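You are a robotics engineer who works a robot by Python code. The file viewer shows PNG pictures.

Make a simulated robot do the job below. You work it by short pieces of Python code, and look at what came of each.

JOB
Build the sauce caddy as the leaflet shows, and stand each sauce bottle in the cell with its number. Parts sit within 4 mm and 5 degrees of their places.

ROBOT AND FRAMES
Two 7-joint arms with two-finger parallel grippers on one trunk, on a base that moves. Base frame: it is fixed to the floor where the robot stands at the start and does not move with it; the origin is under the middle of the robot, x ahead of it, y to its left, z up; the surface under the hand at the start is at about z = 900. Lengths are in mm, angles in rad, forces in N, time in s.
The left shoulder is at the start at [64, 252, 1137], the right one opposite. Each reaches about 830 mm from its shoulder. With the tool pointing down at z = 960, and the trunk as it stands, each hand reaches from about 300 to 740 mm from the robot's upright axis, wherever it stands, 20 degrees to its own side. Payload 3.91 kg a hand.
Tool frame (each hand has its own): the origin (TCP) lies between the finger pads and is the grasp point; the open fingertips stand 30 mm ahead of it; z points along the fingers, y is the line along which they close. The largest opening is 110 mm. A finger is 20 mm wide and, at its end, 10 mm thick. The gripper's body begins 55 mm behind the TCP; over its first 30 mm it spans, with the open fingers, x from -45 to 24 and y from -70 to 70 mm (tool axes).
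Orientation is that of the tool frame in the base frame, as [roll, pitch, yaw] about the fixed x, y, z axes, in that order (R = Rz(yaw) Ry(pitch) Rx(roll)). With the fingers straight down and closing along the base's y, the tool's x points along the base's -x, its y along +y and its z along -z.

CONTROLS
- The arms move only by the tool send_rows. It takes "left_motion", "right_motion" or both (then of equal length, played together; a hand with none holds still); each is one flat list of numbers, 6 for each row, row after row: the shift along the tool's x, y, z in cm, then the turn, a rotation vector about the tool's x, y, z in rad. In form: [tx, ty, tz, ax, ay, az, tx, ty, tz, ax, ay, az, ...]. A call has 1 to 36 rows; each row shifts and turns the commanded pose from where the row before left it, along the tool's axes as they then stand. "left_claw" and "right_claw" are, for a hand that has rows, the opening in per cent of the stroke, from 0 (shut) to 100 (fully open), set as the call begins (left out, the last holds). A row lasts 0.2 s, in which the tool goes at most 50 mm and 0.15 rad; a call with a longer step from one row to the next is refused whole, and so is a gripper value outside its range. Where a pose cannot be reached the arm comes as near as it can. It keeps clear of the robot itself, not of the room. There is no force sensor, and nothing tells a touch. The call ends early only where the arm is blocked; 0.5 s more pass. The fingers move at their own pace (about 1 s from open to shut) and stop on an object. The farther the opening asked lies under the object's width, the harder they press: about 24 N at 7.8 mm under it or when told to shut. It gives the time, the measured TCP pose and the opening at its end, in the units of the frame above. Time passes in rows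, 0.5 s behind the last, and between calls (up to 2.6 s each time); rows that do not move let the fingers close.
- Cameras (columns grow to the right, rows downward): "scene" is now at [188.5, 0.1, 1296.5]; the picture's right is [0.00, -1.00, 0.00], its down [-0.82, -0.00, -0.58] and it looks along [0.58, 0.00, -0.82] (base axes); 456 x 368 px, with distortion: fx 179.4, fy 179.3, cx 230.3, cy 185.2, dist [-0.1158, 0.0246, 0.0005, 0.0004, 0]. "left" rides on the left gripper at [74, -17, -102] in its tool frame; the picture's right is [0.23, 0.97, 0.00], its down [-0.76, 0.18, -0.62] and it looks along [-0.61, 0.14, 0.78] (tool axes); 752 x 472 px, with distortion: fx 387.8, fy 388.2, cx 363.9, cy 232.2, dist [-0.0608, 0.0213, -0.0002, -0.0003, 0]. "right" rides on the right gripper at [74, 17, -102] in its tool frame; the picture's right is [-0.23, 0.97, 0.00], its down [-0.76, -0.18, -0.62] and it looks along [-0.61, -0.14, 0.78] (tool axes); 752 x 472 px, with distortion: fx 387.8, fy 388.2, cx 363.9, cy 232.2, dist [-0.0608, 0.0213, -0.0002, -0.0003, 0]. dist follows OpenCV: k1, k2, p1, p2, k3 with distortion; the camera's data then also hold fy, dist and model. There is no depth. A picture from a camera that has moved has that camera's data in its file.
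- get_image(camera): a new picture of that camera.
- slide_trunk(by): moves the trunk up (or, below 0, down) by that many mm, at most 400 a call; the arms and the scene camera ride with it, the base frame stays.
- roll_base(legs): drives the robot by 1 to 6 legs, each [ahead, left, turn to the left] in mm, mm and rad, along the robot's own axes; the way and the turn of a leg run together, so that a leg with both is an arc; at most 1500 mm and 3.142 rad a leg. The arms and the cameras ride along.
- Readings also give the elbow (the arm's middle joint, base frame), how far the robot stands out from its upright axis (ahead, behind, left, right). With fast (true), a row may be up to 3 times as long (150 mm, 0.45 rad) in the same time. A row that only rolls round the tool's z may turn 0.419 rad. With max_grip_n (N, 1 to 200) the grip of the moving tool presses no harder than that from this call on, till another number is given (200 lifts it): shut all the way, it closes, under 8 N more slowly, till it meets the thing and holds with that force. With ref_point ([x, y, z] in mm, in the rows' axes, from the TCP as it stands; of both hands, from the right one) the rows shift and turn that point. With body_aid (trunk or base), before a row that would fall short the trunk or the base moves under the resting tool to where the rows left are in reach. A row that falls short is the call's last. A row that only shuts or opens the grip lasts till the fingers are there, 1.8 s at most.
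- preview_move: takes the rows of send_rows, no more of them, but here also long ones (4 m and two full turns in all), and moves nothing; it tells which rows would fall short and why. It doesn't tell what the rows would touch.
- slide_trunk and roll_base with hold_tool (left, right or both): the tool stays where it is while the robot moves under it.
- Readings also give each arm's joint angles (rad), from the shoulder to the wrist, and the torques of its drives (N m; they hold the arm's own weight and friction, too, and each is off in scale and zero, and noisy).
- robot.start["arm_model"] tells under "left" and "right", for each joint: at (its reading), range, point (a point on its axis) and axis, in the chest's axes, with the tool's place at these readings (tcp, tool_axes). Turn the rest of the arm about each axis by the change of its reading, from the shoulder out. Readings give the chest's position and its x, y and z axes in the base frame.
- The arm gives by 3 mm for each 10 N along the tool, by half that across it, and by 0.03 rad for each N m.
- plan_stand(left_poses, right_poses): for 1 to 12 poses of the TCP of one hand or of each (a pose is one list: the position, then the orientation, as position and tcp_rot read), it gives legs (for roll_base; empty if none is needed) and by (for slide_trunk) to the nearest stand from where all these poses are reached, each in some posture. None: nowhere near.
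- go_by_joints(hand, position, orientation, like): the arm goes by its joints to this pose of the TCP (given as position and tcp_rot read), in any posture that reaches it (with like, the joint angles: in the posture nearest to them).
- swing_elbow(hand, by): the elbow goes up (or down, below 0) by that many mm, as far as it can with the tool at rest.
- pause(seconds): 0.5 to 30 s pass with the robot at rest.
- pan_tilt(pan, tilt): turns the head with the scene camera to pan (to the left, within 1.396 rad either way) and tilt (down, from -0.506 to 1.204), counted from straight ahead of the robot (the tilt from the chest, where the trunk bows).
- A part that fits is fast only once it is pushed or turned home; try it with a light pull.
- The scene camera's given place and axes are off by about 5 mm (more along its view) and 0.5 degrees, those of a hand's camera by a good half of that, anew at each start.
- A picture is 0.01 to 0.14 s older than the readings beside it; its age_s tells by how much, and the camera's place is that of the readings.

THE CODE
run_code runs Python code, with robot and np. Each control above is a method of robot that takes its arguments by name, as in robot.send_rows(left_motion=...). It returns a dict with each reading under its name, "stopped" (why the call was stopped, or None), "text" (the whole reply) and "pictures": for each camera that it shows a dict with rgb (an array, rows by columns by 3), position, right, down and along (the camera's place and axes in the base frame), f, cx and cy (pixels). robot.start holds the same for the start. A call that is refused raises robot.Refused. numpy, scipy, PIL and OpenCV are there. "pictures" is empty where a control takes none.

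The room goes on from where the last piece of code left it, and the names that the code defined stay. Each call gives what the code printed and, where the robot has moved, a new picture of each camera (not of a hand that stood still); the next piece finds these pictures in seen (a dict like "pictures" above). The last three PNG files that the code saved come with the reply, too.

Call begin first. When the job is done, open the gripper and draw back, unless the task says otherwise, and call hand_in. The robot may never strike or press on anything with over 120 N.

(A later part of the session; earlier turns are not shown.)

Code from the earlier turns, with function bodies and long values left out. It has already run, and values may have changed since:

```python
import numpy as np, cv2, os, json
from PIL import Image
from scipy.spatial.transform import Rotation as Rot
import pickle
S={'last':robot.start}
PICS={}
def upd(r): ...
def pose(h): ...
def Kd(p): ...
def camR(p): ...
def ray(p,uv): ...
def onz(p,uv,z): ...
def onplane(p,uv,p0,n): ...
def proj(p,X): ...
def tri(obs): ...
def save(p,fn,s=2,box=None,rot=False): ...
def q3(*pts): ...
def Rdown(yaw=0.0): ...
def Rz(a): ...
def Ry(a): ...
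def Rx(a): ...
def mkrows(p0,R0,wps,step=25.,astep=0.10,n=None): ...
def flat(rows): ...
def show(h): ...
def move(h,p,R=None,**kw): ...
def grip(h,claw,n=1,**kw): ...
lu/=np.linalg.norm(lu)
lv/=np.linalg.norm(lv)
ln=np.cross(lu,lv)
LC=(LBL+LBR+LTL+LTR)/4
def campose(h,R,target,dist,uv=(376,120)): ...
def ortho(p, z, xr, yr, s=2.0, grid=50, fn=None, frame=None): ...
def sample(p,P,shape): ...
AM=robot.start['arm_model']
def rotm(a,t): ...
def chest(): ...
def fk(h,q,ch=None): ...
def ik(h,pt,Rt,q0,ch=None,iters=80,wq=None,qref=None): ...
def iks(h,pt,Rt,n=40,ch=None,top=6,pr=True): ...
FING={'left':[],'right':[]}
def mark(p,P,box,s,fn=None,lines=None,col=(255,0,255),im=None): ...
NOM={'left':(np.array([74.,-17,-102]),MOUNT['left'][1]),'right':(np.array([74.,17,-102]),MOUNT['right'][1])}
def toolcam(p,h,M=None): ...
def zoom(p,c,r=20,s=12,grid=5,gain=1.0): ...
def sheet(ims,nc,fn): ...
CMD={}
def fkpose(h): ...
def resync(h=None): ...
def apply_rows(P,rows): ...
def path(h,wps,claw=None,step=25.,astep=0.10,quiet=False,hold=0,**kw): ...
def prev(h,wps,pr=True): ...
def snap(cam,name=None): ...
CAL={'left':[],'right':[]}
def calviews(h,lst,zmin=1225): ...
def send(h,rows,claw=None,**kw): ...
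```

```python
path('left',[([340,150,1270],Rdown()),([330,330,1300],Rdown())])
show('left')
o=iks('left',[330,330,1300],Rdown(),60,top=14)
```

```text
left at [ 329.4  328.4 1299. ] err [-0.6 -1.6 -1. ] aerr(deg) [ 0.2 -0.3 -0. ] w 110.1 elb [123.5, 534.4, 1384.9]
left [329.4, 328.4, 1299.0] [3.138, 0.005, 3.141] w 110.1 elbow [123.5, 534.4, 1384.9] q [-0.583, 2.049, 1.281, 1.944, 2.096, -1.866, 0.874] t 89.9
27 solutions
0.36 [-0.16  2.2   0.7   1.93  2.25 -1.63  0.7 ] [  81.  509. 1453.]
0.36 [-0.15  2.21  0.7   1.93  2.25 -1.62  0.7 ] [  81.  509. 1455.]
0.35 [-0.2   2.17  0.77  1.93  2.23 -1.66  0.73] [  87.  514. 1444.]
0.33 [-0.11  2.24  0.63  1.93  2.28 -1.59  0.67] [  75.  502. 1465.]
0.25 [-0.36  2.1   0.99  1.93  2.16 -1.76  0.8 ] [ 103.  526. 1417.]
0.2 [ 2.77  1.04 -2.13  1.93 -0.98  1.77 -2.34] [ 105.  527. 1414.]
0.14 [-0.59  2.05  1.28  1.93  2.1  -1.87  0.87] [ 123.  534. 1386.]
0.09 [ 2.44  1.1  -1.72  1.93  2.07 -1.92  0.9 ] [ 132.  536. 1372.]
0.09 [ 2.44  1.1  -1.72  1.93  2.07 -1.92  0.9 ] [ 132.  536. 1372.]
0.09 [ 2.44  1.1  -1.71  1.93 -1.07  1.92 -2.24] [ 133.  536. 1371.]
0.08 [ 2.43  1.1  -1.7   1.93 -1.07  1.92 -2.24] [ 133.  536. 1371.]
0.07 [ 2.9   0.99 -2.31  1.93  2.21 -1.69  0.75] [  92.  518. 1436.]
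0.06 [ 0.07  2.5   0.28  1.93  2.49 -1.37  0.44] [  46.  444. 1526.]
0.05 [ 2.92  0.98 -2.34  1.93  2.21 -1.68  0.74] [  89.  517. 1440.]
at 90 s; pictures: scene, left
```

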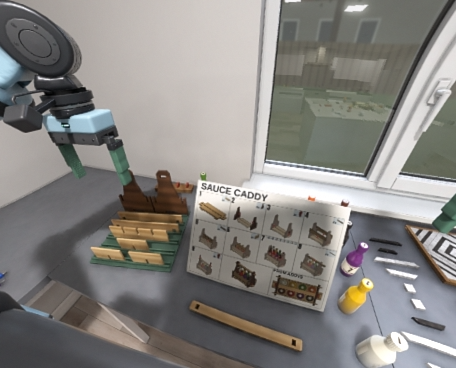

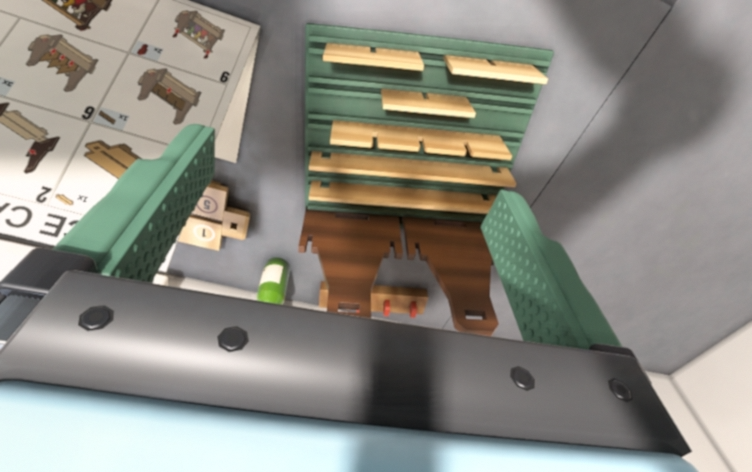

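```python
def eul(R): return Rot.from_matrix(R).as_euler('xyz').tolist()
def gbj(h,p,R,like=None):
    kw={} if like is None else {'like':[float(x) for x in like]}
    try:
        r=upd(robot.go_by_joints(hand=h,position=[float(x) for x in p],orientation=eul(R),**kw))
    except robot.Refused as e:
        print('REFUSED',e);return None
    extra=[l for l in r['text'].split('\n') if not any(l.startswith(k) for k in ('time_s','left_','right_','trunk travel','robot x','stands out','chest ','head pan','left joints allow','right joints allow'))]
    if extra: print('NOTE:',extra)
    CMD[h]=(np.array(p,float),R.copy());show(h)
    if np.linalg.norm(pose(h)[0]-p)>5: resync(h)
    return r
gbj('left',[380,330,1290],Rdown(),[2.4,0.95,-1.8,1.8,2.05,-1.8,0.8])
```

```text
left [379.3, 329.6, 1290.3] [-3.14, 0.002, -3.139] w 110.1 elbow [116.8, 486.7, 1443.5] q [-0.045, 2.302, 0.665, 1.803, 2.3, -1.616, 0.613] t 96.6
at 97 s; pictures: scene, left
```

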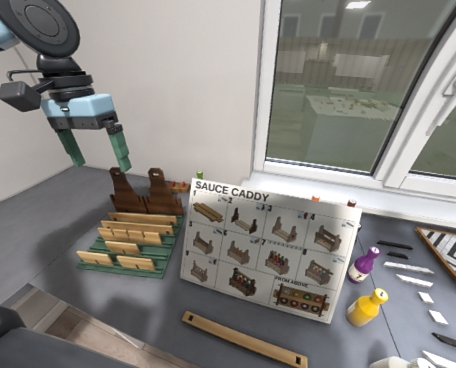

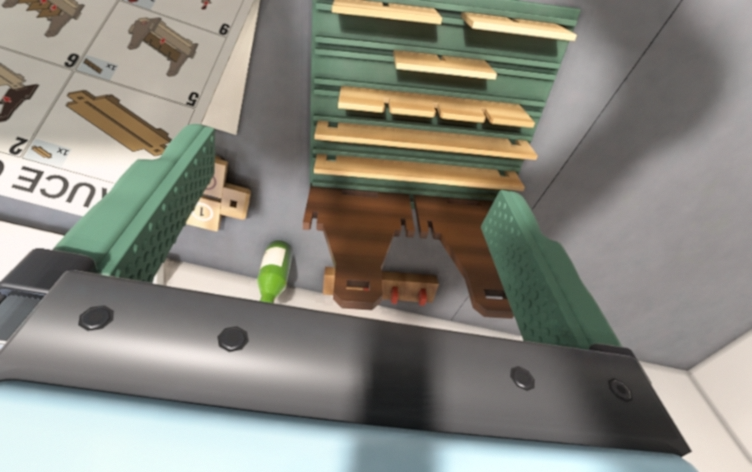

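```python
print(S['last']['text'])
o=iks('left',[450,330,1250],Rdown(),60,top=10)
```

```text
time_s: 96.6
left_position: [379.3, 329.6, 1290.3]
left_tcp_rot: [-3.14, 0.002, -3.139]
left_width: 110.1
left_joint angles: [-0.045, 2.302, 0.665, 1.803, 2.3, -1.616, 0.613]
left_joint torques: [9.64, 8.81, 5.87, -5.04, 0.02, -0.02, -0.04]
left_elbow: [116.8, 486.7, 1443.5]
right_position: [327.7, -331.5, 1287.9]
right_tcp_rot: [3.136, 0.0, -3.139]
right_width: 110.0
right_joint angles: [2.648, 1.134, -1.724, 1.979, -0.998, 1.957, -2.21]
right_joint torques: [10.24, -6.03, 6.63, -4.05, 0.14, 0.07, -0.06]
right_elbow: [141.8, -540.8, 1346.0]
trunk travel left (down, up): [-509.0, 6.0]
robot x, y, heading: [-7.9, 1.8, 0.0]
stands out: [439.0, 280.0, 569.0, 612.0]
chest position: [3.9, -0.4, 1232.5]
chest axes: [[0.966, 0.0004, -0.2584], [-0.0004, 1.0, 0.0], [0.2584, 0.0001, 0.966]]
head pan, tilt: [0.202, 0.602]
31 solutions
0.3 [ 2.64  0.88 -2.07  1.63 -1.08  1.7  -2.49] [ 193.  492. 1385.]
0.29 [-0.46  2.27  1.01  1.63  2.09 -1.68  0.63] [ 190.  489. 1393.]
0.28 [-0.42  2.29  0.95  1.63  2.11 -1.65  0.62] [ 187.  486. 1400.]
0.27 [ 2.7   0.86 -2.16  1.63 -1.04  1.67 -2.51] [ 189.  488. 1396.]
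0.25 [-0.38  2.31  0.88  1.63  2.15 -1.62  0.6 ] [ 183.  482. 1410.]
0.24 [ 2.54  0.91 -1.93  1.63 -1.14  1.77 -2.46] [ 201.  497. 1367.]
0.21 [ 2.51  0.92 -1.87  1.63 -1.16  1.79 -2.45] [ 204.  499. 1361.]
0.17 [-0.26  2.4   0.67  1.63  2.26 -1.51  0.52] [ 171.  463. 1440.]
0.17 [-0.26  2.4   0.67  1.63  2.26 -1.51  0.52] [ 171.  463. 1440.]
0.07 [ 2.28  0.94 -1.55  1.63  1.87 -1.93  0.75] [ 222.  502. 1323.]
at 97 s; pictures: none, as the robot has not moved
```

```python
o=iks('left',[500,250,1280],Rdown(),60,top=10)
q,e=ik('left',np.array([500,250,1280.]),Rdown(),[2.4,0.6,-1.8,1.4,2.0,-1.8,0.6]);print(q,e)
gbj('left',[500,250,1280],Rdown(),q)
```

```text
31 solutions
0.32 [ 2.59  0.59 -2.06  1.36 -0.97  1.69 -2.49] [ 244.  414. 1418.]
0.32 [ 2.65  0.56 -2.17  1.36 -0.9   1.64 -2.53] [ 237.  407. 1431.]
0.31 [ 2.58  0.59 -2.04  1.36 -0.98  1.69 -2.48] [ 245.  415. 1416.]
0.17 [ 2.76  0.47 -2.39  1.36  2.4  -1.53  0.52] [ 223.  386. 1459.]
0.13 [ 2.35  0.65 -1.65  1.36 -1.2   1.88 -2.38] [ 271.  428. 1366.]
0.07 [ 2.81  0.43 -2.49  1.36  2.48 -1.49  0.47] [ 217.  373. 1471.]
0.06 [ 2.27  0.65 -1.51  1.36  1.86 -1.95  0.78] [ 280.  428. 1348.]
0.06 [ 2.27  0.65 -1.51  1.36  1.86 -1.95  0.78] [ 280.  428. 1348.]
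0.03 [ 2.24  0.65 -1.47  1.36  1.84 -1.97  0.79] [ 282.  428. 1343.]
0.03 [-0.6   2.53  1.17  1.36  2.12 -1.73  0.68] [ 250.  419. 1406.]
[ 2.44201155  0.63519353 -1.8013944   1.36308905  2.01950564 -1.80854251
  0.72453158] 1.944063752607655e-05
left [500.0, 249.4, 1278.5] [-3.137, 0.0, 3.139] w 110.1 elbow [257.3, 426.3, 1389.8] q [2.416, 0.632, -1.803, 1.356, 2.014, -1.799, 0.717] t 103.5
at 104 s; pictures: scene, left
```

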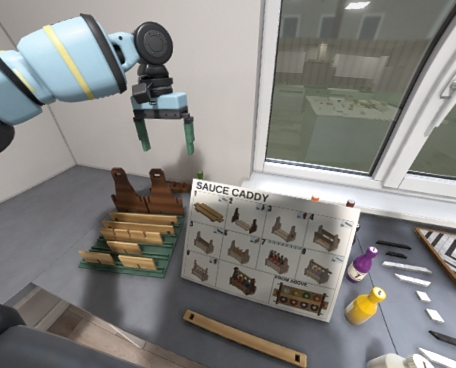

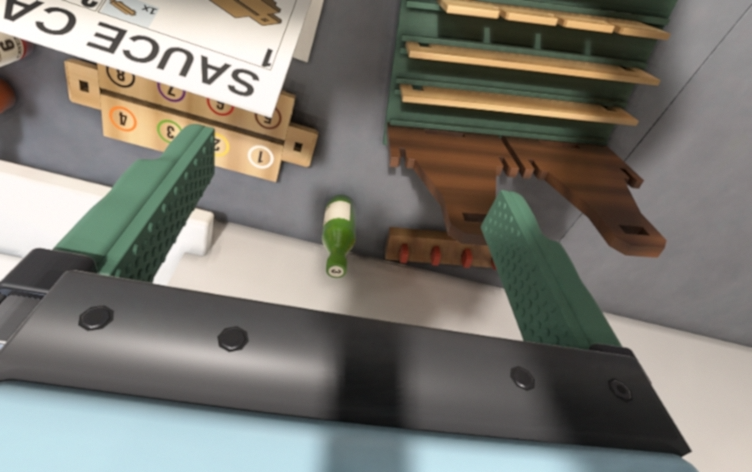

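```python
PICS['lv1']=snap('left')
move('left',[420,130,1270],Rdown())
calviews('left',[(0,0,0,-80,40,300),(-0.5,0.2,0,-60,0,300),(0,0.4,0,-60,0,260),(0.5,0.4,0,-100,20,280),(-0.2,0.3,0.35,-140,20,300),(0,0.1,0,-20,0,300),(-1.1,0.0,0.1,-40,20,300),(0.9,0.1,0,-80,30,300)])
move('left',[420,280,1270],Rdown())
print(len(CAL['left']),len(CAL['right']))
```

```text
left at [ 420.7  129.8 1270.7] err [ 0.7 -0.2  0.7] aerr(deg) [-0.   0.1 -0. ] w 110.1 elb [259.6, 391.8, 1413.8]
left at [ 408.2   57.3 1244.8] err [ 0.6 -3.3 -0.1] aerr(deg) [-0.   0.1 -0. ] w 110.1 elb [279.8, 340.5, 1421.5]
left at [ 351.8   78.3 1197.5] err [-1.6 -1.  -0.9] aerr(deg) [ 0.  -0.1 -0. ] w 110.1 elb [258.6, 398.1, 1411.5]
left at [ 351.3   47.7 1151.6] err [ 1.1  0.3 -1. ] aerr(deg) [ 0.  -0.2  0.2] w 110.1 elb [273.9, 341.6, 1424.3]
left at [ 368.7   44.7 1183.1] err [ 0.7  1.4 -1.6] aerr(deg) [-0.1  0.1 -0.2] w 110.1 elb [270.4, 302.4, 1445.3]
left at [ 346.8   80.  1193.3] err [ 0.5 -0.7  0.7] aerr(deg) [-0.1  0.  -0.1] w 110.1 elb [263.2, 322.8, 1448.4]
left at [ 366.     3.4 1204. ] err [ 0.2  0.4 -0.6] aerr(deg) [0.1 0.1 0. ] w 110.1 elb [289.6, 303.7, 1417.3]
left at [ 385.1   57.1 1225.4] err [ 1.7 -0.4  1. ] aerr(deg) [0.  0.1 0. ] w 110.1 elb [290.5, 347.2, 1392.0]
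left at [ 411.1    4.9 1276.2] err [0.1 1.4 0.6] aerr(deg) [-0.1  0.  -0.1] w 110.1 elb [268.1, 266.1, 1457.0]
left at [ 422.3  280.6 1270.7] err [2.3 0.6 0.7] aerr(deg) [-0.   0.  -0.1] w 110.1 elb [201.3, 483.6, 1388.9]
12 10
at 126 s; pictures: scene, left
```

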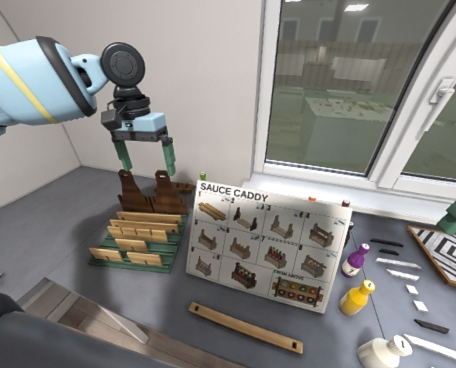

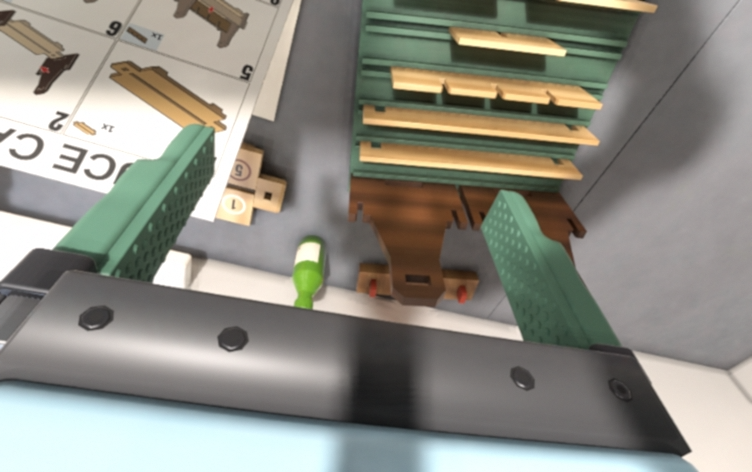

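```python
from scipy.optimize import least_squares
import scipy.sparse as sp
GM={}
def gmask(h):
    m=np.full((472,752),255,np.uint8)
    if h=='right':
        polys=[[(0,450),(60,335),(85,325),(145,235),(190,178),(222,176),(242,220),(200,325),(560,268),(503,175),(503,110),(545,110),(600,148),(690,240),(752,290),(752,472),(0,472)]]
    else:
        polys=[[(0,275),(50,240),(130,155),(185,118),(222,122),(220,180),(165,275),(515,325),(477,225),(497,185),(528,190),(570,245),(630,340),(700,440),(700,472),(0,472)]]
    for pl in polys: cv2.fillPoly(m,[np.array(pl)],0)
    return m
GM={h:gmask(h) for h in('left','right')}
views=CAL['right']+CAL['left']
sc=1.5
us=np.arange(-215,215,1/sc);vs=np.arange(155,-155,-1/sc);U,V=np.meshgrid(us,vs)
PP=(LC+U[...,None]*lu+V[...,None]*lv).reshape(-1,3)
def hp(im):
    g=np.log(cv2.cvtColor(im,cv2.COLOR_RGB2GRAY).astype(np.float32)+15);return cv2.GaussianBlur(g,(0,0),1.2)-cv2.GaussianBlur(g,(0,0),6)
W=[];MK=[]
for p in views:
    W.append(hp(sample(p,PP,U.shape)));q=dict(p);q['rgb']=GM[p['cam']];MK.append(cv2.erode((sample(q,PP,U.shape)>250).astype(np.uint8),np.ones((37,37),np.uint8),borderValue=0))
tracks=[]
taken=np.zeros(U.shape,np.uint8)
for ref in (0,9,1,4):
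    cs=cv2.goodFeaturesToTrack(W[ref],60,0.05,22,mask=(MK[ref]*(taken==0)).astype(np.uint8),blockSize=15)
    if cs is None: continue
    for c in cs.reshape(-1,2).astype(int):
        cv2.circle(taken,tuple(c.tolist()),20,1,-1)
        r_=14;T=W[ref][c[1]-r_:c[1]+r_+1,c[0]-r_:c[0]+r_+1];obs=[]
        for i,p in enumerate(views):
            x0=max(0,c[0]-r_-20);y0=max(0,c[1]-r_-20)
            sub=W[i][y0:c[1]+r_+21,x0:c[0]+r_+21]
            m=cv2.matchTemplate(sub,T,cv2.TM_CCOEFF_NORMED);_,mx,_,l=cv2.minMaxLoc(m)
            if mx<0.8 or not(0<l[0]<m.shape[1]-1 and 0<l[1]<m.shape[0]-1): continue
            a,b,cc=m[l[1],l[0]-1:l[0]+2];dx=0.5*(a-cc)/(a-2*b+cc)
            a,b,cc=m[l[1]-1:l[1]+2,l[0]];dy=0.5*(a-cc)/(a-2*b+cc)
            x=x0+l[0]+r_+dx;y=y0+l[1]+r_+dy
            if not MK[i][int(y),int(x)]: continue
            obs.append((i,proj(p,LC+(us[0]+x/sc)*lu+(vs[0]-y/sc)*lv)[0]))
        if len(obs)>=4: tracks.append((np.array([us[c[0]],vs[c[1]]]),obs))
OB=np.array([(j,i,uv[0],uv[1]) for j,(c,obs) in enumerate(tracks) for i,uv in obs])
print(len(tracks),len(OB),np.bincount(OB[:,1].astype(int)))
K,dd=Kd(views[0])
def pj(Xc):
    x=Xc[:,0]/Xc[:,2];y=Xc[:,1]/Xc[:,2];r2=x*x+y*y;f=1+dd[0]*r2+dd[1]*r2*r2
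    return np.c_[K[0,0]*(x*f+2*dd[2]*x*y+dd[3]*(r2+2*x*x))+K[0,2],K[1,1]*(y*f+dd[2]*(r2+2*y*y)+2*dd[3]*x*y)+K[1,2]]
nv=len(views);nt=len(tracks);J=OB[:,0].astype(int);I=OB[:,1].astype(int)
C0=np.array([p['position'] for p in views]);R0s=np.array([Rot.from_matrix(camR(p)).as_matrix() for p in views]);T0=np.array([t[0] for t in tracks])
def unpack(x):
    c=x[:6*nv].reshape(nv,6);t=T0+x[6*nv:].reshape(nt,2)
    return C0+c[:,:3],Rot.from_rotvec(c[:,3:]/300).as_matrix()@R0s,LC+t[:,:1]*lu+t[:,1:]*lv
def res(x):
    C,Rm,X=unpack(x)
    return np.r_[(pj(np.einsum('nij,ni->nj',Rm[I],X[J]-C[I]))-OB[:,2:]).ravel(),x[:6*nv]*0.01]
sol=least_squares(res,np.zeros(6*nv+2*nt),loss='soft_l1',f_scale=0.3,max_nfev=30)
print(np.median(np.abs(sol.fun[:2*len(OB)])),np.std(sol.fun[:2*len(OB)]))
BC,BR,BX=unpack(sol.x)
```

```text
134 1538 [89 86 98 95 66 55 41 82 58 98 77 84 32 57 72 88 52 42 47 86 84 49]
0.06637115725402509 0.6776247558323123
at 126 s; pictures: none, as the robot has not moved
```

```python
def src(p,kind):
    h=p['cam']
    if kind=='read': return p['poses'][h]
    if kind=='fk': return p['fk'][h]
    if kind=='cmd': return p['cmd'][h]
    if kind=='cam':
        R=Rot.from_matrix(camR(p)).as_matrix()@NOM[h][1].T;return p['position']-R@NOM[h][0],R
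for h in NOM:
    A=[(p['poses'][h][1].T@(p['position']-p['poses'][h][0]),p['poses'][h][1].T@camR(p)) for p in CAL[h]]
    print(h,np.mean([a[0] for a in A],0),np.std([a[0] for a in A],0))
    Rm=Rot.from_matrix([a[1] for a in A]);NOM[h]=(NOM[h][0],Rm.mean().as_matrix());print(np.degrees((Rm*Rm.mean().inv()).as_rotvec().std(0)))
def he(kind):
    def f(x):
        s=1+x[6]/300;Rg=Rot.from_rotvec(x[3:6]/300).as_matrix();out=[]
        for i,p in enumerate(views):
            h=p['cam'];k=7 if h=='right' else 13
            t,R=src(p,kind);tm=NOM[h][0]+x[k:k+3];Rm=Rot.from_rotvec(x[k+3:k+6]/300).as_matrix()@NOM[h][1]
            Cc=LC+s*Rg@(BC[i]-LC)+x[:3];Rc=Rg@BR[i]
            Rt=Rc@Rm.T;tt=Cc-Rt@tm
            out.append(np.r_[tt-t,Rot.from_matrix(Rt@R.T).as_rotvec()*300])
        return np.array(out).ravel()
    so=least_squares(f,np.zeros(19));r=so.fun.reshape(-1,6)
    print(kind,'rms',r.std(0).round(2),'\n  right',so.x[7:13].round(2),'left',so.x[13:].round(2),'glob',so.x[:7].round(2))
    return so
HE={k:he(k) for k in ('read','fk','cmd','cam')}
print(np.sqrt(np.diag(np.linalg.inv(HE['cam'].jac.T@HE['cam'].jac))).round(2))
```

```text
left [  73.5804752   -17.18656656 -102.95385257] [0.95268536 0.73057062 1.0104437 ]
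[0.11464144 0.07287512 0.09173611]
right [  73.78862844   16.93613256 -103.02594816] [0.63072878 0.73914668 0.96258768]
[0.07340327 0.06249094 0.08816498]
read rms [0.63 0.68 0.65 0.32 0.34 0.35] 
  right [-1.06  0.87  1.85 -1.01 -1.29 -0.8 ] left [ 4.17  0.21  0.32 -0.51 -1.25 -2.61] glob [ 0.83  2.18 -2.87  0.74 13.04 -1.03 -1.49]
fk rms [0.68 0.62 0.54 0.27 0.27 0.29] 
  right [-1.51  0.81  3.83 -0.85 -1.51 -0.5 ] left [ 3.54  0.18  2.11 -0.3  -1.36 -2.48] glob [ 1.09  1.67 -3.26  0.52 12.89 -1.37 -2.79]
cmd rms [0.56 0.55 0.58 0.59 0.73 0.73] 
  right [-0.01  1.17  3.47 -1.26 -2.02 -0.45] left [ 3.11  0.19  2.13 -0.47 -1.08 -2.75] glob [ 1.2   2.49 -3.28  0.56 13.49 -0.96 -2.52]
cam rms [0.53 0.62 0.46 0.21 0.28 0.33] 
  right [-0.61  1.18  1.47 -0.83 -1.43 -0.08] left [ 4.58  0.53 -0.08 -0.37 -1.31 -1.86] glob [ 0.67  1.92 -1.73  0.76 12.93 -1.81 -1.18]
[0.45 0.43 0.89 0.37 0.37 0.65 1.   0.66 0.6  1.19 0.46 0.45 0.7  0.58
 0.52 1.18 0.42 0.41 0.69]
at 126 s; pictures: none, as the robot has not moved
```

```python
FO={'right':[(-110,215,182),(-77.1,254.3,173.2),(-44,295,164.2),(-17.1,328.7,156.5),(110,508.7,119.5),(77.1,462.3,129),(44,416.3,138.5),(17.1,378.7,146)],
    'left':[(-110.1,214.2,127.5),(-77,260,137.3),(-44.1,304.5,146.7),(-16.8,341,154.3),(110.1,501,189.8),(77,462.5,180.7),(44.1,422.7,172.2),(16.8,388.8,165.2)]}
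CAMOFF={}
for h in NOM: CAMOFF[h]=np.array([74,(17 if h=='right' else -17),-103.])
def avgpose(p,usecmd=True):
    h=p['cam']
    R=Rot.from_matrix(camR(p)).as_matrix()@NOM[h][1].T
    L=[(p['position']-R@CAMOFF[h],R),p['poses'][h],p['fk'][h]]
    wt=[1.4,1,0.7];wr=[1.3,1,1.2]
    if usecmd: L.append(p['cmd'][h]);wt.append(0.8);wr.append(0.2)
    return np.average([l[0] for l in L],0,wt),Rot.from_matrix([l[1] for l in L]).mean(wr).as_matrix()
def he2(usecmd,fw=1.0):
    AP=[avgpose(p,usecmd) for p in views]
    def f(x):
        s=1+x[6]/300;Rg=Rot.from_rotvec(x[3:6]/300).as_matrix();out=[];M={}
        for h,k in (('right',7),('left',13)): M[h]=(NOM[h][0]+x[k:k+3],Rot.from_rotvec(x[k+3:k+6]/300).as_matrix()@NOM[h][1])
        for i,p in enumerate(views):
            t,R=AP[i];tm,Rm=M[p['cam']]
            Cc=LC+s*Rg@(BC[i]-LC)+x[:3];Rc=Rg@BR[i]
            Rt=Rc@Rm.T;tt=Cc-Rt@tm
            out.append(np.r_[(tt-t)/0.4,Rot.from_matrix(Rt@R.T).as_rotvec()*300/0.25])
        o2=[]
        for h in M:
            a=np.array(FO[h]);P=np.c_[np.full(8,10+x[19]),a[:,0]/2+np.sign(a[:,0])*x[21],np.full(8,30+x[20])]
            o2.append(((pj((P-M[h][0])@M[h][1])-a[:,1:])/0.5*fw).ravel())
        f.M=M
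        return np.r_[np.array(out).ravel(),np.concatenate(o2),x[19:22]/[0.7,0.7,2]]
    so=least_squares(f,np.zeros(22));f(so.x);r=so.fun[:6*nv].reshape(-1,6)
    print('rms',(r.std(0)*[.4,.4,.4,.25,.25,.25]).round(2),'finger px',(so.fun[6*nv:-3]*0.5).std().round(2),'\n  right',so.x[7:13].round(2),'left',so.x[13:19].round(2),'glob',so.x[:7].round(2),'fing',so.x[19:].round(2))
    print(np.sqrt(np.diag(np.linalg.inv(so.jac.T@so.jac))).round(2))
    return so,f.M
so,M=he2(False);so,M=he2(True,0.01);so,M=he2(True)
MT=M
Rg=Rot.from_rotvec(so.x[3:6]/300).as_matrix()
LC2=LC+so.x[:3];lu2,lv2,ln2=Rg@lu,Rg@lv,Rg@ln
print(LC2,lu2,lv2,ln2)
def fix(p,usecmd=False):
    h=p['cam']
    if h=='scene': return p
    t,R=avgpose(p,usecmd);q=dict(p);Rc=R@MT[h][1]
    q.update(position=t+R@MT[h][0],right=Rc[:,0],down=Rc[:,1],along=Rc[:,2],tool=(t,R));return q
def fixold(p,h):
    R=Rot.from_matrix(camR(p)).as_matrix()@NOM[h][1].T;t=p['position']-R@CAMOFF[h];q=dict(p);Rc=R@MT[h][1]
    q.update(position=t+R@MT[h][0],right=Rc[:,0],down=Rc[:,1],along=Rc[:,2],tool=(t,R),cam=h);return q
def look(h,name=None):
    q=fix(snap(h))
    if name: PICS[name]=q
    return q
MOUNT=MT
pickle.dump((MT,NOM,CAMOFF),open('cal.pkl','wb'))
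```

```text
rms [0.42 0.43 0.27 0.17 0.19 0.22] finger px 0.28 
  right [-0.8   0.87  2.05 -0.95 -1.42 -0.51] left [ 4.04  0.05  0.34 -0.43 -1.33 -2.37] glob [ 0.81  1.84 -2.55  0.72 12.93 -1.34 -1.84] fing [-0.21 -0.65  0.92]
[0.16 0.11 0.33 0.09 0.09 0.17 0.32 0.21 0.1  0.4  0.12 0.11 0.17 0.2
 0.1  0.39 0.11 0.1  0.17 0.25 0.44 0.08]
rms [0.34 0.28 0.26 0.18 0.19 0.21] finger px 0.02 
  right [-0.82  0.94  2.06 -0.99 -1.45 -0.65] left [ 4.03  0.24  0.52 -0.46 -1.32 -2.53] glob [ 0.96  2.09 -2.6   0.69 12.95 -1.17 -1.83] fing [-0.01 -0.01  0.15]
[0.17 0.16 0.36 0.1  0.09 0.19 0.4  0.25 0.22 0.47 0.12 0.11 0.2  0.23
 0.19 0.47 0.11 0.1  0.2  0.69 0.7  1.84]
rms [0.35 0.3  0.26 0.18 0.19 0.21] finger px 0.25 
  right [-0.74  0.84  2.26 -0.98 -1.45 -0.62] left [ 3.94  0.02  0.69 -0.45 -1.32 -2.51] glob [ 0.94  1.94 -2.66  0.69 12.96 -1.2  -1.95] fing [-0.22 -0.42  0.91]
[0.16 0.11 0.33 0.09 0.09 0.17 0.32 0.21 0.1  0.4  0.12 0.11 0.17 0.2
 0.1  0.39 0.11 0.1  0.17 0.25 0.44 0.08]
[ 419.5174614     3.04227096 1032.61318007] [-0.10844229 -0.99409998 -0.00234433] [ 0.49710029 -0.05626855  0.86586671] [-0.86088999  0.0927312   0.50026928]
at 126 s; pictures: none, as the robot has not moved
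```

```python
LF=(LC2,np.stack([lv2,-lu2,ln2],1))
a=ortho(fix(CAL['right'][0]),0,(-180,180),(-240,240),1.5,50,frame=LF)
b=ortho(fix(CAL['left'][4]),0,(-180,180),(-240,240),1.5,50,frame=LF)
c=ortho(fix(PICS['lv1']),0,(-180,180),(-240,240),1.5,50,frame=LF)
d=ortho(fix(FING['right'][0]if False else CAL['right'][9]),0,(-180,180),(-240,240),1.5,50,frame=LF)
sheet([a,b,c,d],2,'a.png')
ortho(fixold(PICS['sv3'],'left'),903,(200,850),(-300,400),1.6,50,'b.png');
```

```text
at 126 s; pictures: a.png, b.png
```

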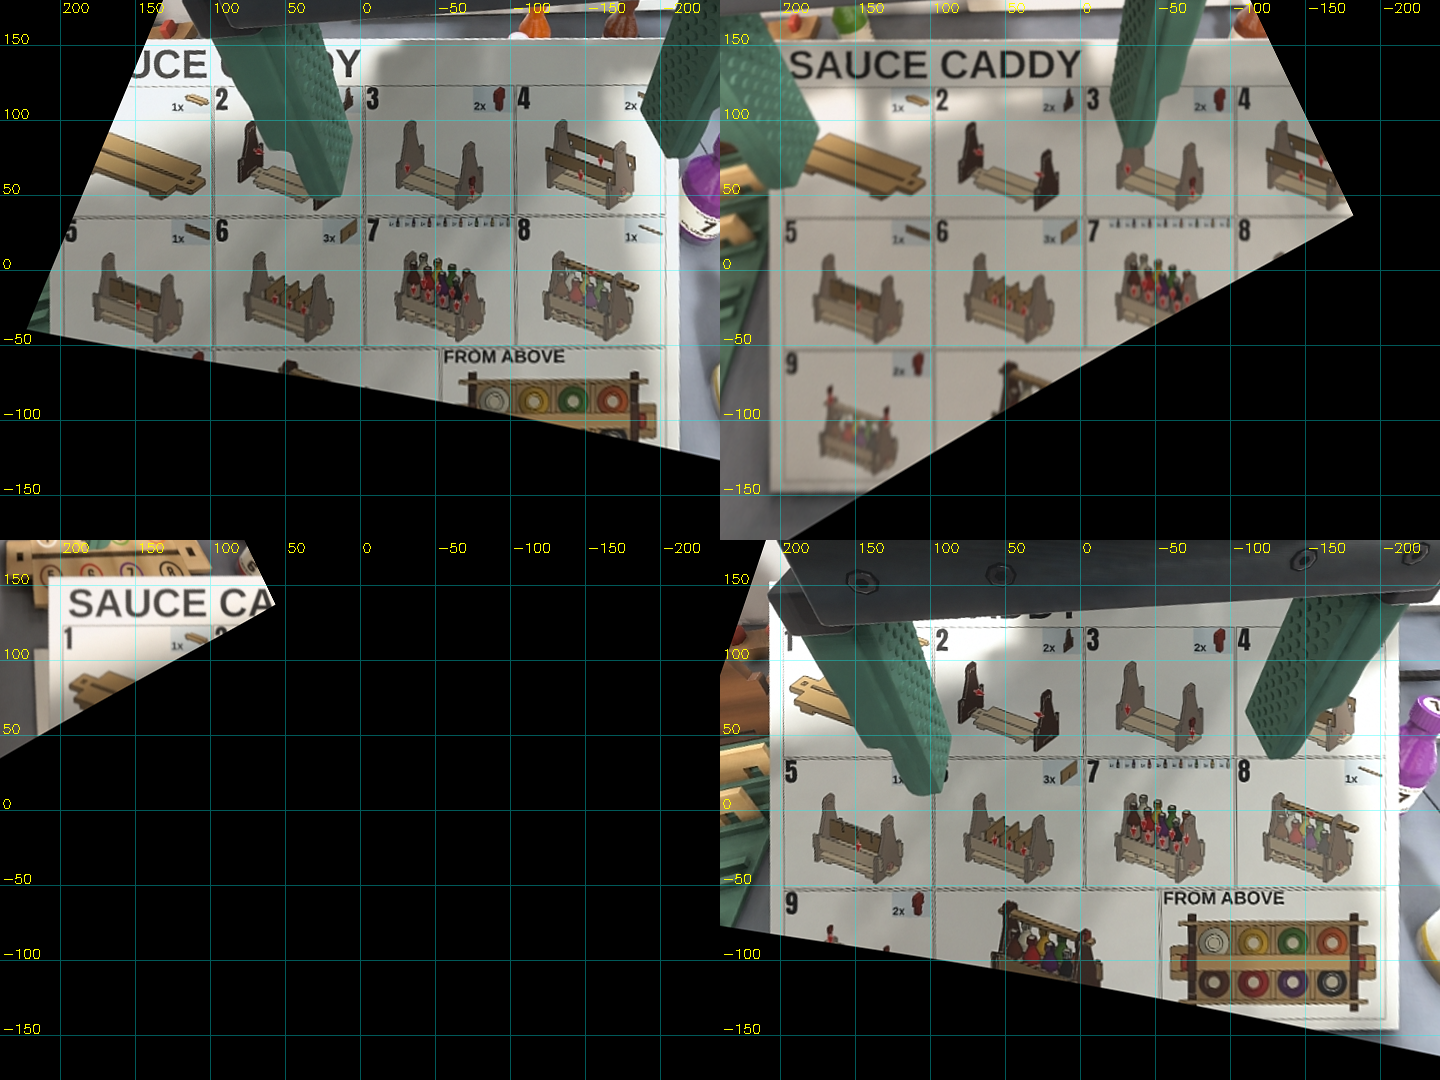

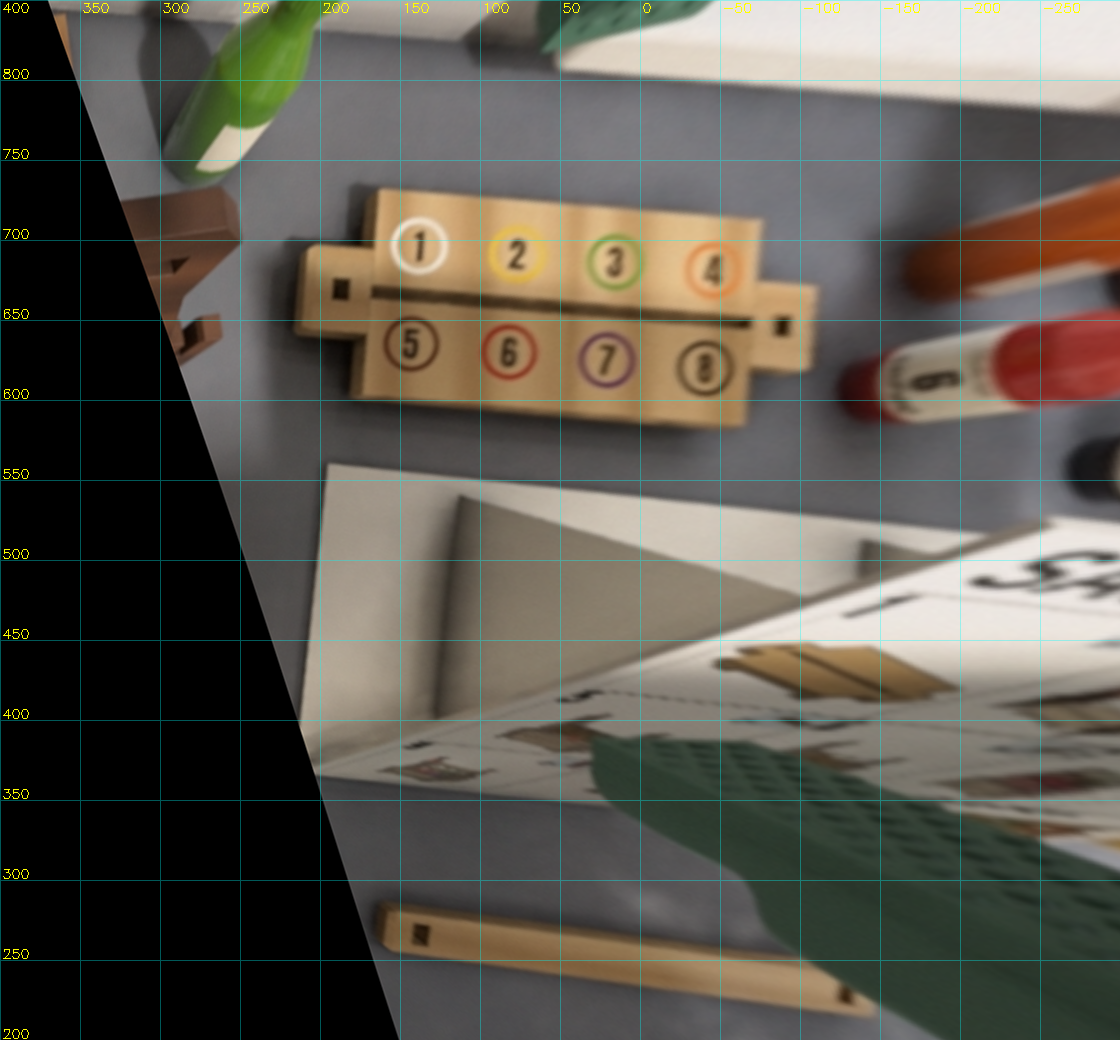

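```python
for t,R in [([20,-480,1100],Rz(1.3)@Ry(0.1)@Rdown()),([0,-560,1080],Rz(1.2)@Ry(0.0)@Rdown())]:
    prev('right',[([150,-500,1250],Rz(0.6)@Rdown()),(t,R)])
for t,R in [([60,520,1100],Rz(-1.3)@Ry(0.1)@Rdown()),([40,560,1080],Rz(-1.2)@Ry(0.0)@Rdown())]:
    prev('left',[([200,500,1250],Rz(-0.6)@Rdown()),(t,R)])
```

```text
right hand would fall short: row 3, 4, 5, 6, 9, 10, 11 (row 3: joint 1, 6 at its end (1 is at the shoulder); short by 16.0 mm and 0.035 rad; the last pose is in reach with the trunk moved by -150.0 mm; with body_aid the robot looks for a place from which the rows are in reach)
right hand would fall short: row 3, 4, 5, 6, 7, 8, 9, 10 (row 3: joint 1, 6 at its end (1 is at the shoulder); short by 16.0 mm and 0.035 rad; another posture of the arm reaches the last pose; with body_aid the robot looks for a place from which the rows are in reach)
left hand would fall short: row 5, 6, 7, 8, 9, 10, 11 (row 5: joint 1, 6 at its end (1 is at the shoulder); short by 4.0 mm and 0.0 rad; another posture of the arm reaches the last pose; with body_aid the robot looks for a place from which the rows are in reach)
left hand would fall short: row 5, 6, 7, 8, 9, 10, 11, 12, 13 (row 5: joint 1, 6 at its end (1 is at the shoulder); short by 4.0 mm and 0.0 rad; another posture of the arm reaches the last pose; with body_aid the robot looks for a place from which the rows are in reach)
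at 126 s; pictures: scene
```

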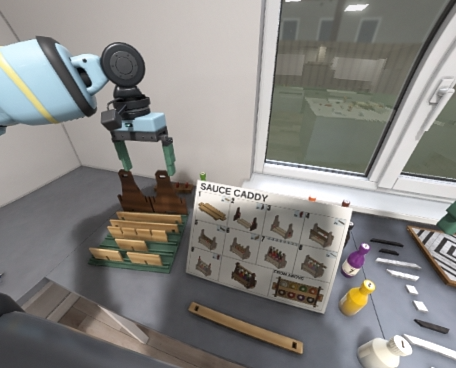

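```python
for t,R in [([220,500,1120],Rz(-1.9)@Rdown()),([160,560,1100],Rz(-1.7)@Rdown()),([120,600,1100],Rz(-1.5)@Rdown())]:
    prev('left',[([300,450,1220],Rz(-0.6)@Rdown()),(t,R)])
```

```text
every row is in reach
every row is in reach
every row is in reach
at 126 s; pictures: scene
```

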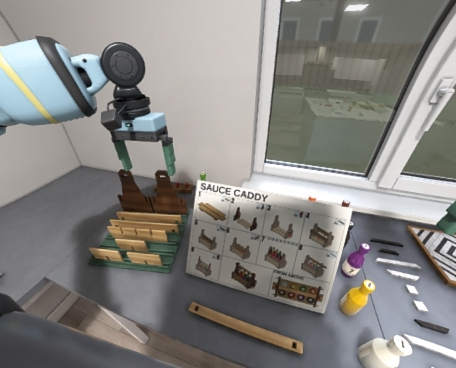

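```python
path('left',[([300,450,1220],Rz(-0.6)@Rdown()),([120,600,1100],Rz(-1.5)@Rdown())])
p=look('left','floorL');save(p,'a.png',2,None,True)
ortho(p,0,(-500,700),(-200,800),0.8,100,'b.png');
ortho(p,300,(-500,700),(-200,800),0.8,100,'c.png');
```

```text
left at [ 120.9  601.3 1098.5] err [ 0.9  1.3 -1.5] aerr(deg) [-0.2  0.1 -0.2] w 110.1 elb [-175.6, 531.2, 1245.3]
at 131 s; pictures: scene, left, a.png, b.png, c.png
```

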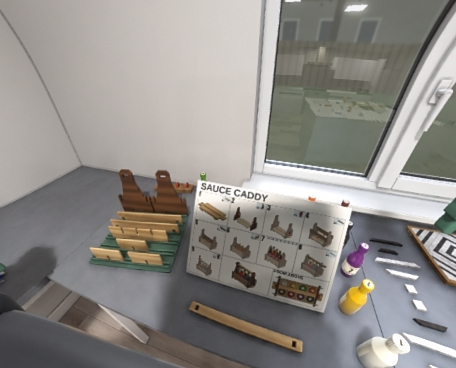

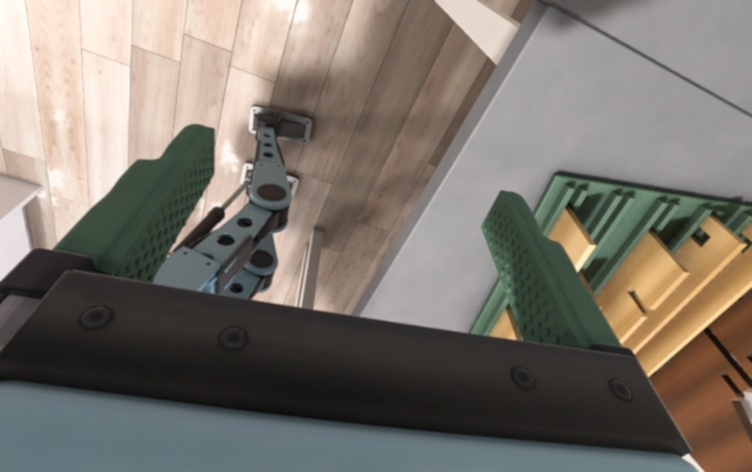

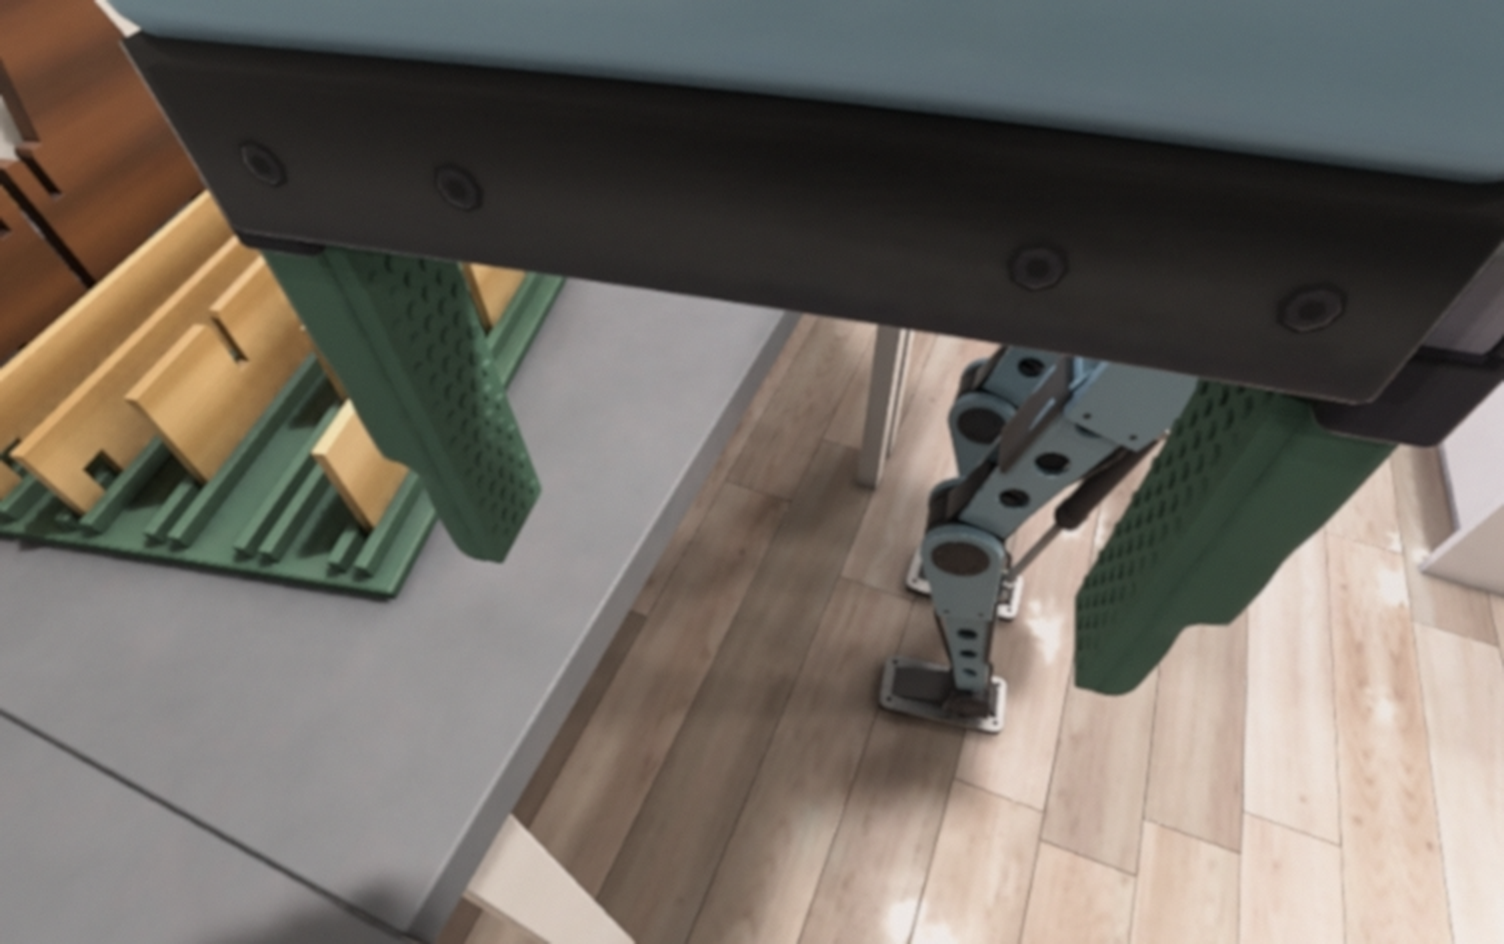

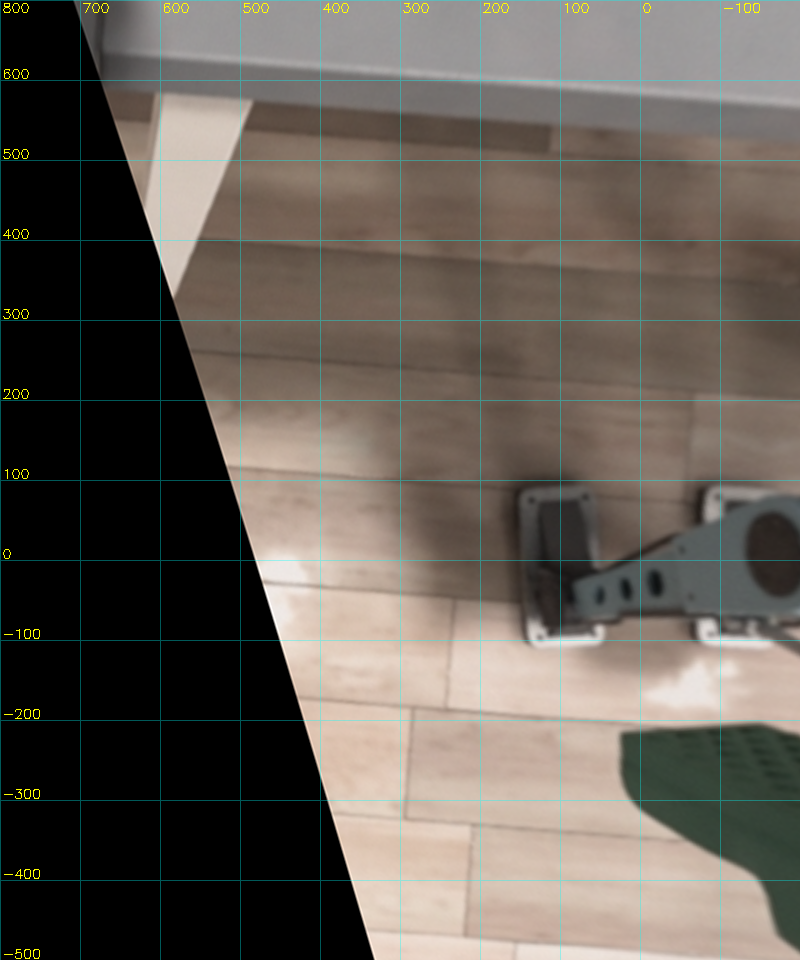

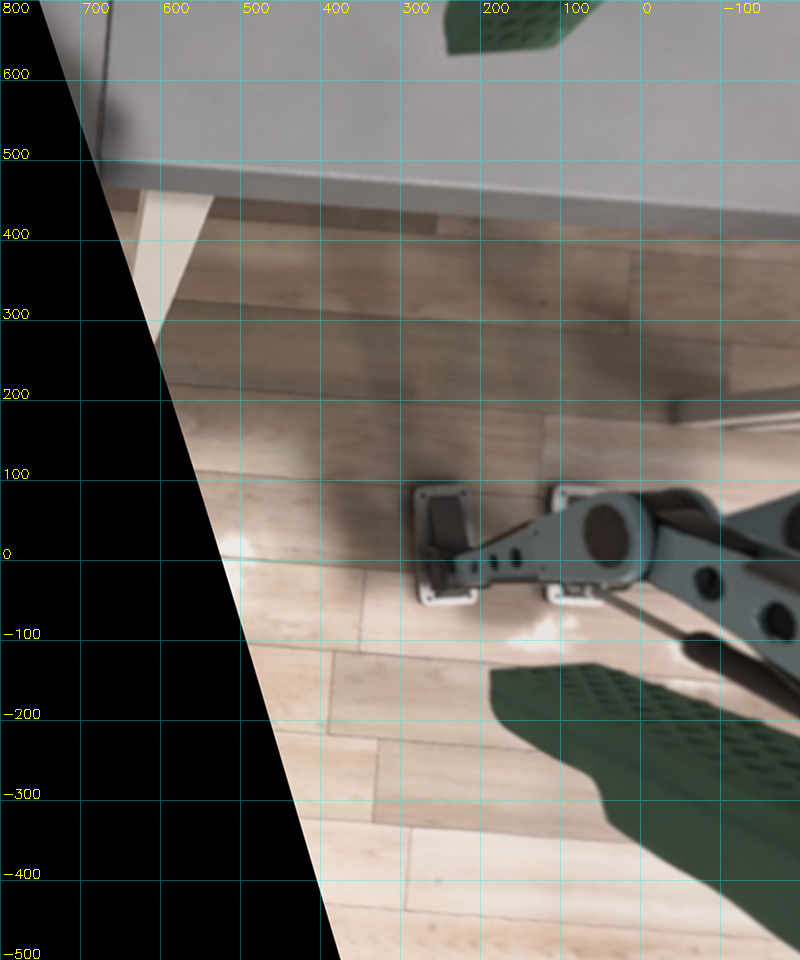

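```python
path('left',[([300,520,1220],Rz(-0.3)@Rdown()),([330,620,1260],Rz(0.7)@Rdown())])
p=look('left','corner');
ortho(p,900,(100,1000),(400,1400),1.0,100,'a.png');
path('left',[([420,330,1290],Rdown())])
top=LC2+152*lv2+2*lu2-1.5*ln2;print(top)
for sg in (1,-1):
  for a in (0,0.5):
    z=-lv2*np.cos(a)+lu2*np.sin(a);y=sg*ln2;R=np.stack([np.cross(y,z),y,z],1)
    c,C=chest()
    print(sg,a,R[:,0].round(2));iks('left',top-12*lv2,R,20,(c+[45,220,0],C),top=3)
```

```text
left at [ 332.1  621.2 1260.1] err [2.1 1.2 0.1] aerr(deg) [-0.1  0.2  0.1] w 110.1 elb [35.0, 546.9, 1405.5]
left at [ 419.5  329.  1288.5] err [-0.5 -1.  -1.5] aerr(deg) [-0.  -0.1 -0.2] w 110.1 elb [142.5, 470.4, 1464.6]
[ 496.15115588   -7.63784576 1163.46982673]
1 0 [-0.11 -0.99 -0.  ]
0 solutions
1 0.5 [ 0.14 -0.9   0.41]
0 solutions
-1 0 [0.11 0.99 0.  ]
0 solutions
-1 0.5 [-0.14  0.9  -0.41]
0 solutions
at 140 s; pictures: scene, left, a.png
```

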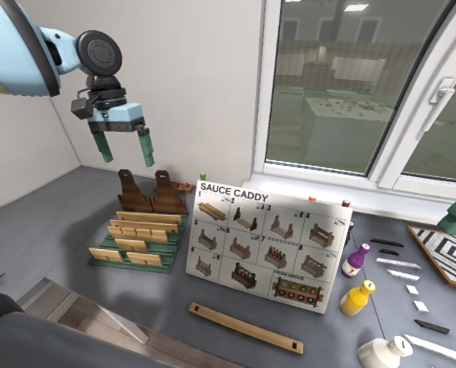

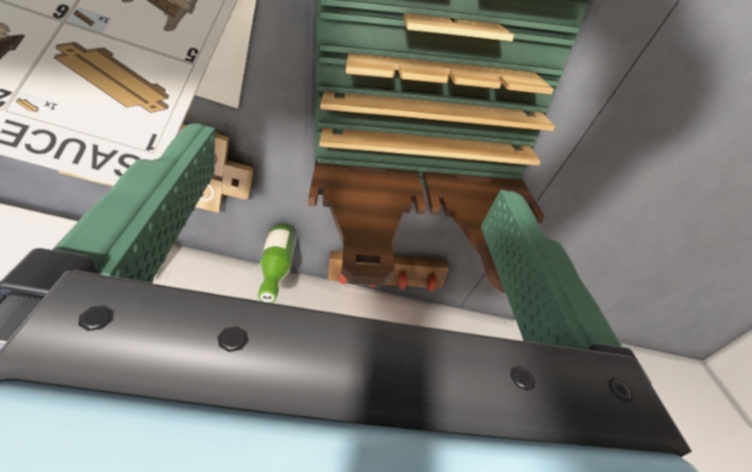

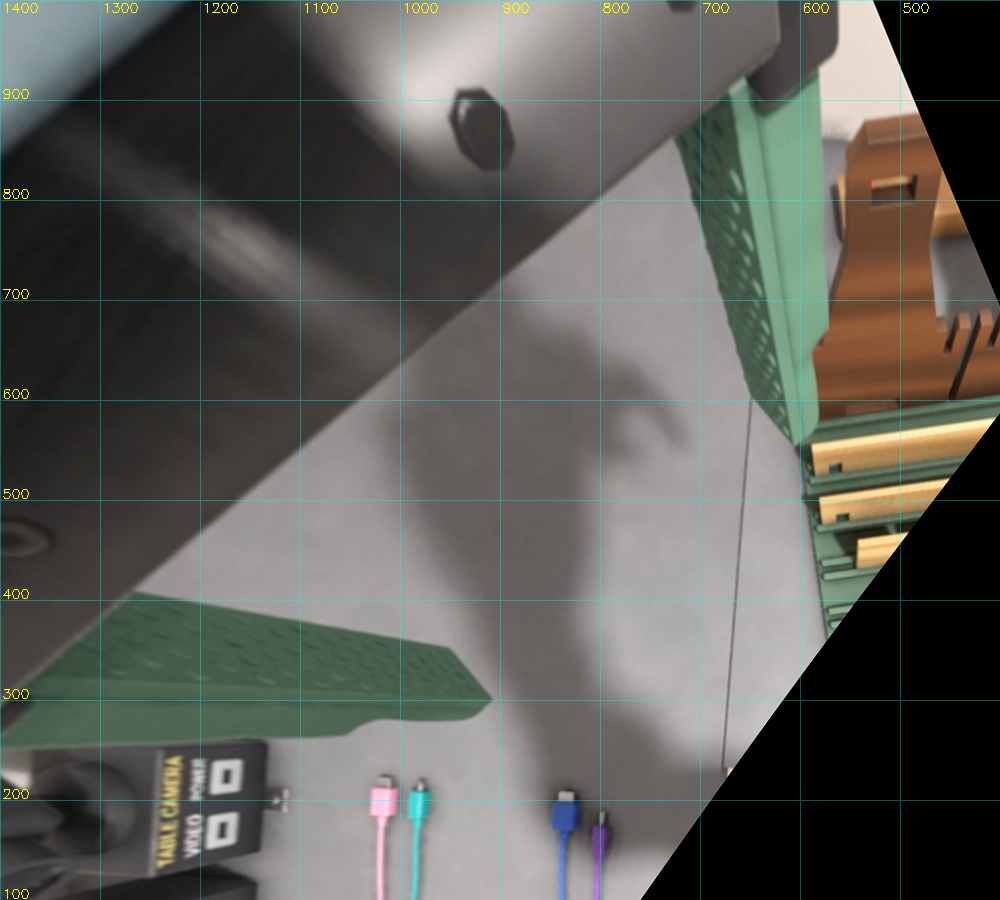

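```python
c,C=chest();b0=np.array(S['last']['robot x, y, heading']);print(c,b0)
CH_UP=(np.array([-10.,0,1257]),Ry(0.145))
CH_MID=(np.array([50.,0,1145]),Ry(0.468))
def chat(x,y,th=0,base=CH_UP):
    return np.array([x,y,0])+Rz(th)@base[0],Rz(th)@base[1]
def best(h,p,R,ch,seeds=None,n=6):
    lim=np.array(AM[h]['range']);rng=np.random.default_rng(1);b=(-1,None)
    sd=seeds or ([[2.3,0.6,-1.8,1.3,2.0,-1.7,0.6],[2.6,0.5,-2.3,1.3,2.3,-1.5,-1.0],[1.8,0.6,-1.2,1.3,1.8,-1.5,1.8],[2.3,0.6,-1.8,1.3,-1.1,1.7,-1.5],[2.3,0.6,-1.8,1.3,-1.1,1.7,1.0],[2.6,0.3,-2.3,1.3,-0.7,1.5,-0.3]])
    for q0 in sd:
        q,e=ik(h,np.array(p,float),R,q0,ch,iters=50)
        if e<1e-3:
            mg=np.minimum(q-lim[:,0],lim[:,1]-q).min()
            if mg>b[0]: b=(mg,q)
    return b
for (x,y,th) in [(50,0,0),(50,100,0),(50,220,0),(70,350,0),(70,250,-0.3)]:
  for a in (0.3,0.6,0.9,1.1):
    z=-lv2*np.cos(a)+lu2*np.sin(a);y_=-ln2;R=np.stack([np.cross(y_,z),y_,z],1)
    mg,q=best('left',top-12*lv2,R,chat(x,y,th))
    if q is not None: print(x,y,th,a,round(mg,2),q.round(2))
```

```text
[-1.7200e+01  6.0000e-01  1.2565e+03] [-7.9  1.8  0. ]
50 0 0 0.3 0.45 [ 2.03  0.13 -1.94  1.14 -0.57  1.56  2.42]
50 0 0 0.6 0.6 [ 1.97  0.29 -1.89  1.3  -0.48  1.32  2.4 ]
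50 0 0 0.9 0.67 [ 1.89  0.44 -1.83  1.45 -0.38  1.08  2.33]
50 0 0 1.1 0.76 [ 1.81  0.53 -1.79  1.54 -0.3   0.92  2.25]
50 100 0 0.3 0.24 [ 1.82 -0.16 -1.56  0.77  2.24 -1.73 -0.59]
50 100 0 0.6 0.44 [ 1.73  0.04 -1.48  1.06  2.28 -1.45 -0.51]
50 100 0 0.9 0.59 [ 1.86  0.19 -1.8   1.27 -0.38  1.01  2.4 ]
50 100 0 1.1 0.68 [ 1.79  0.28 -1.76  1.39 -0.31  0.83  2.32]
50 220 0 0.9 0.21 [ 1.81 -0.19 -1.77  0.85 -0.38  1.07  2.43]
50 220 0 1.1 0.33 [ 1.75 -0.08 -1.73  1.04 -0.33  0.84  2.36]
70 250 -0.3 0.3 0.21 [ 1.82 -0.19 -1.56  0.64  2.23 -1.62 -0.42]
70 250 -0.3 0.6 0.46 [ 1.73  0.05 -1.48  1.06  2.21 -1.26 -0.29]
70 250 -0.3 0.9 0.62 [ 1.62  0.22 -1.42  1.32  2.16 -0.92 -0.24]
70 250 -0.3 1.1 0.69 [ 1.53  0.29 -1.38  1.46  2.1  -0.71 -0.23]
at 140 s; pictures: none, as the robot has not moved
```

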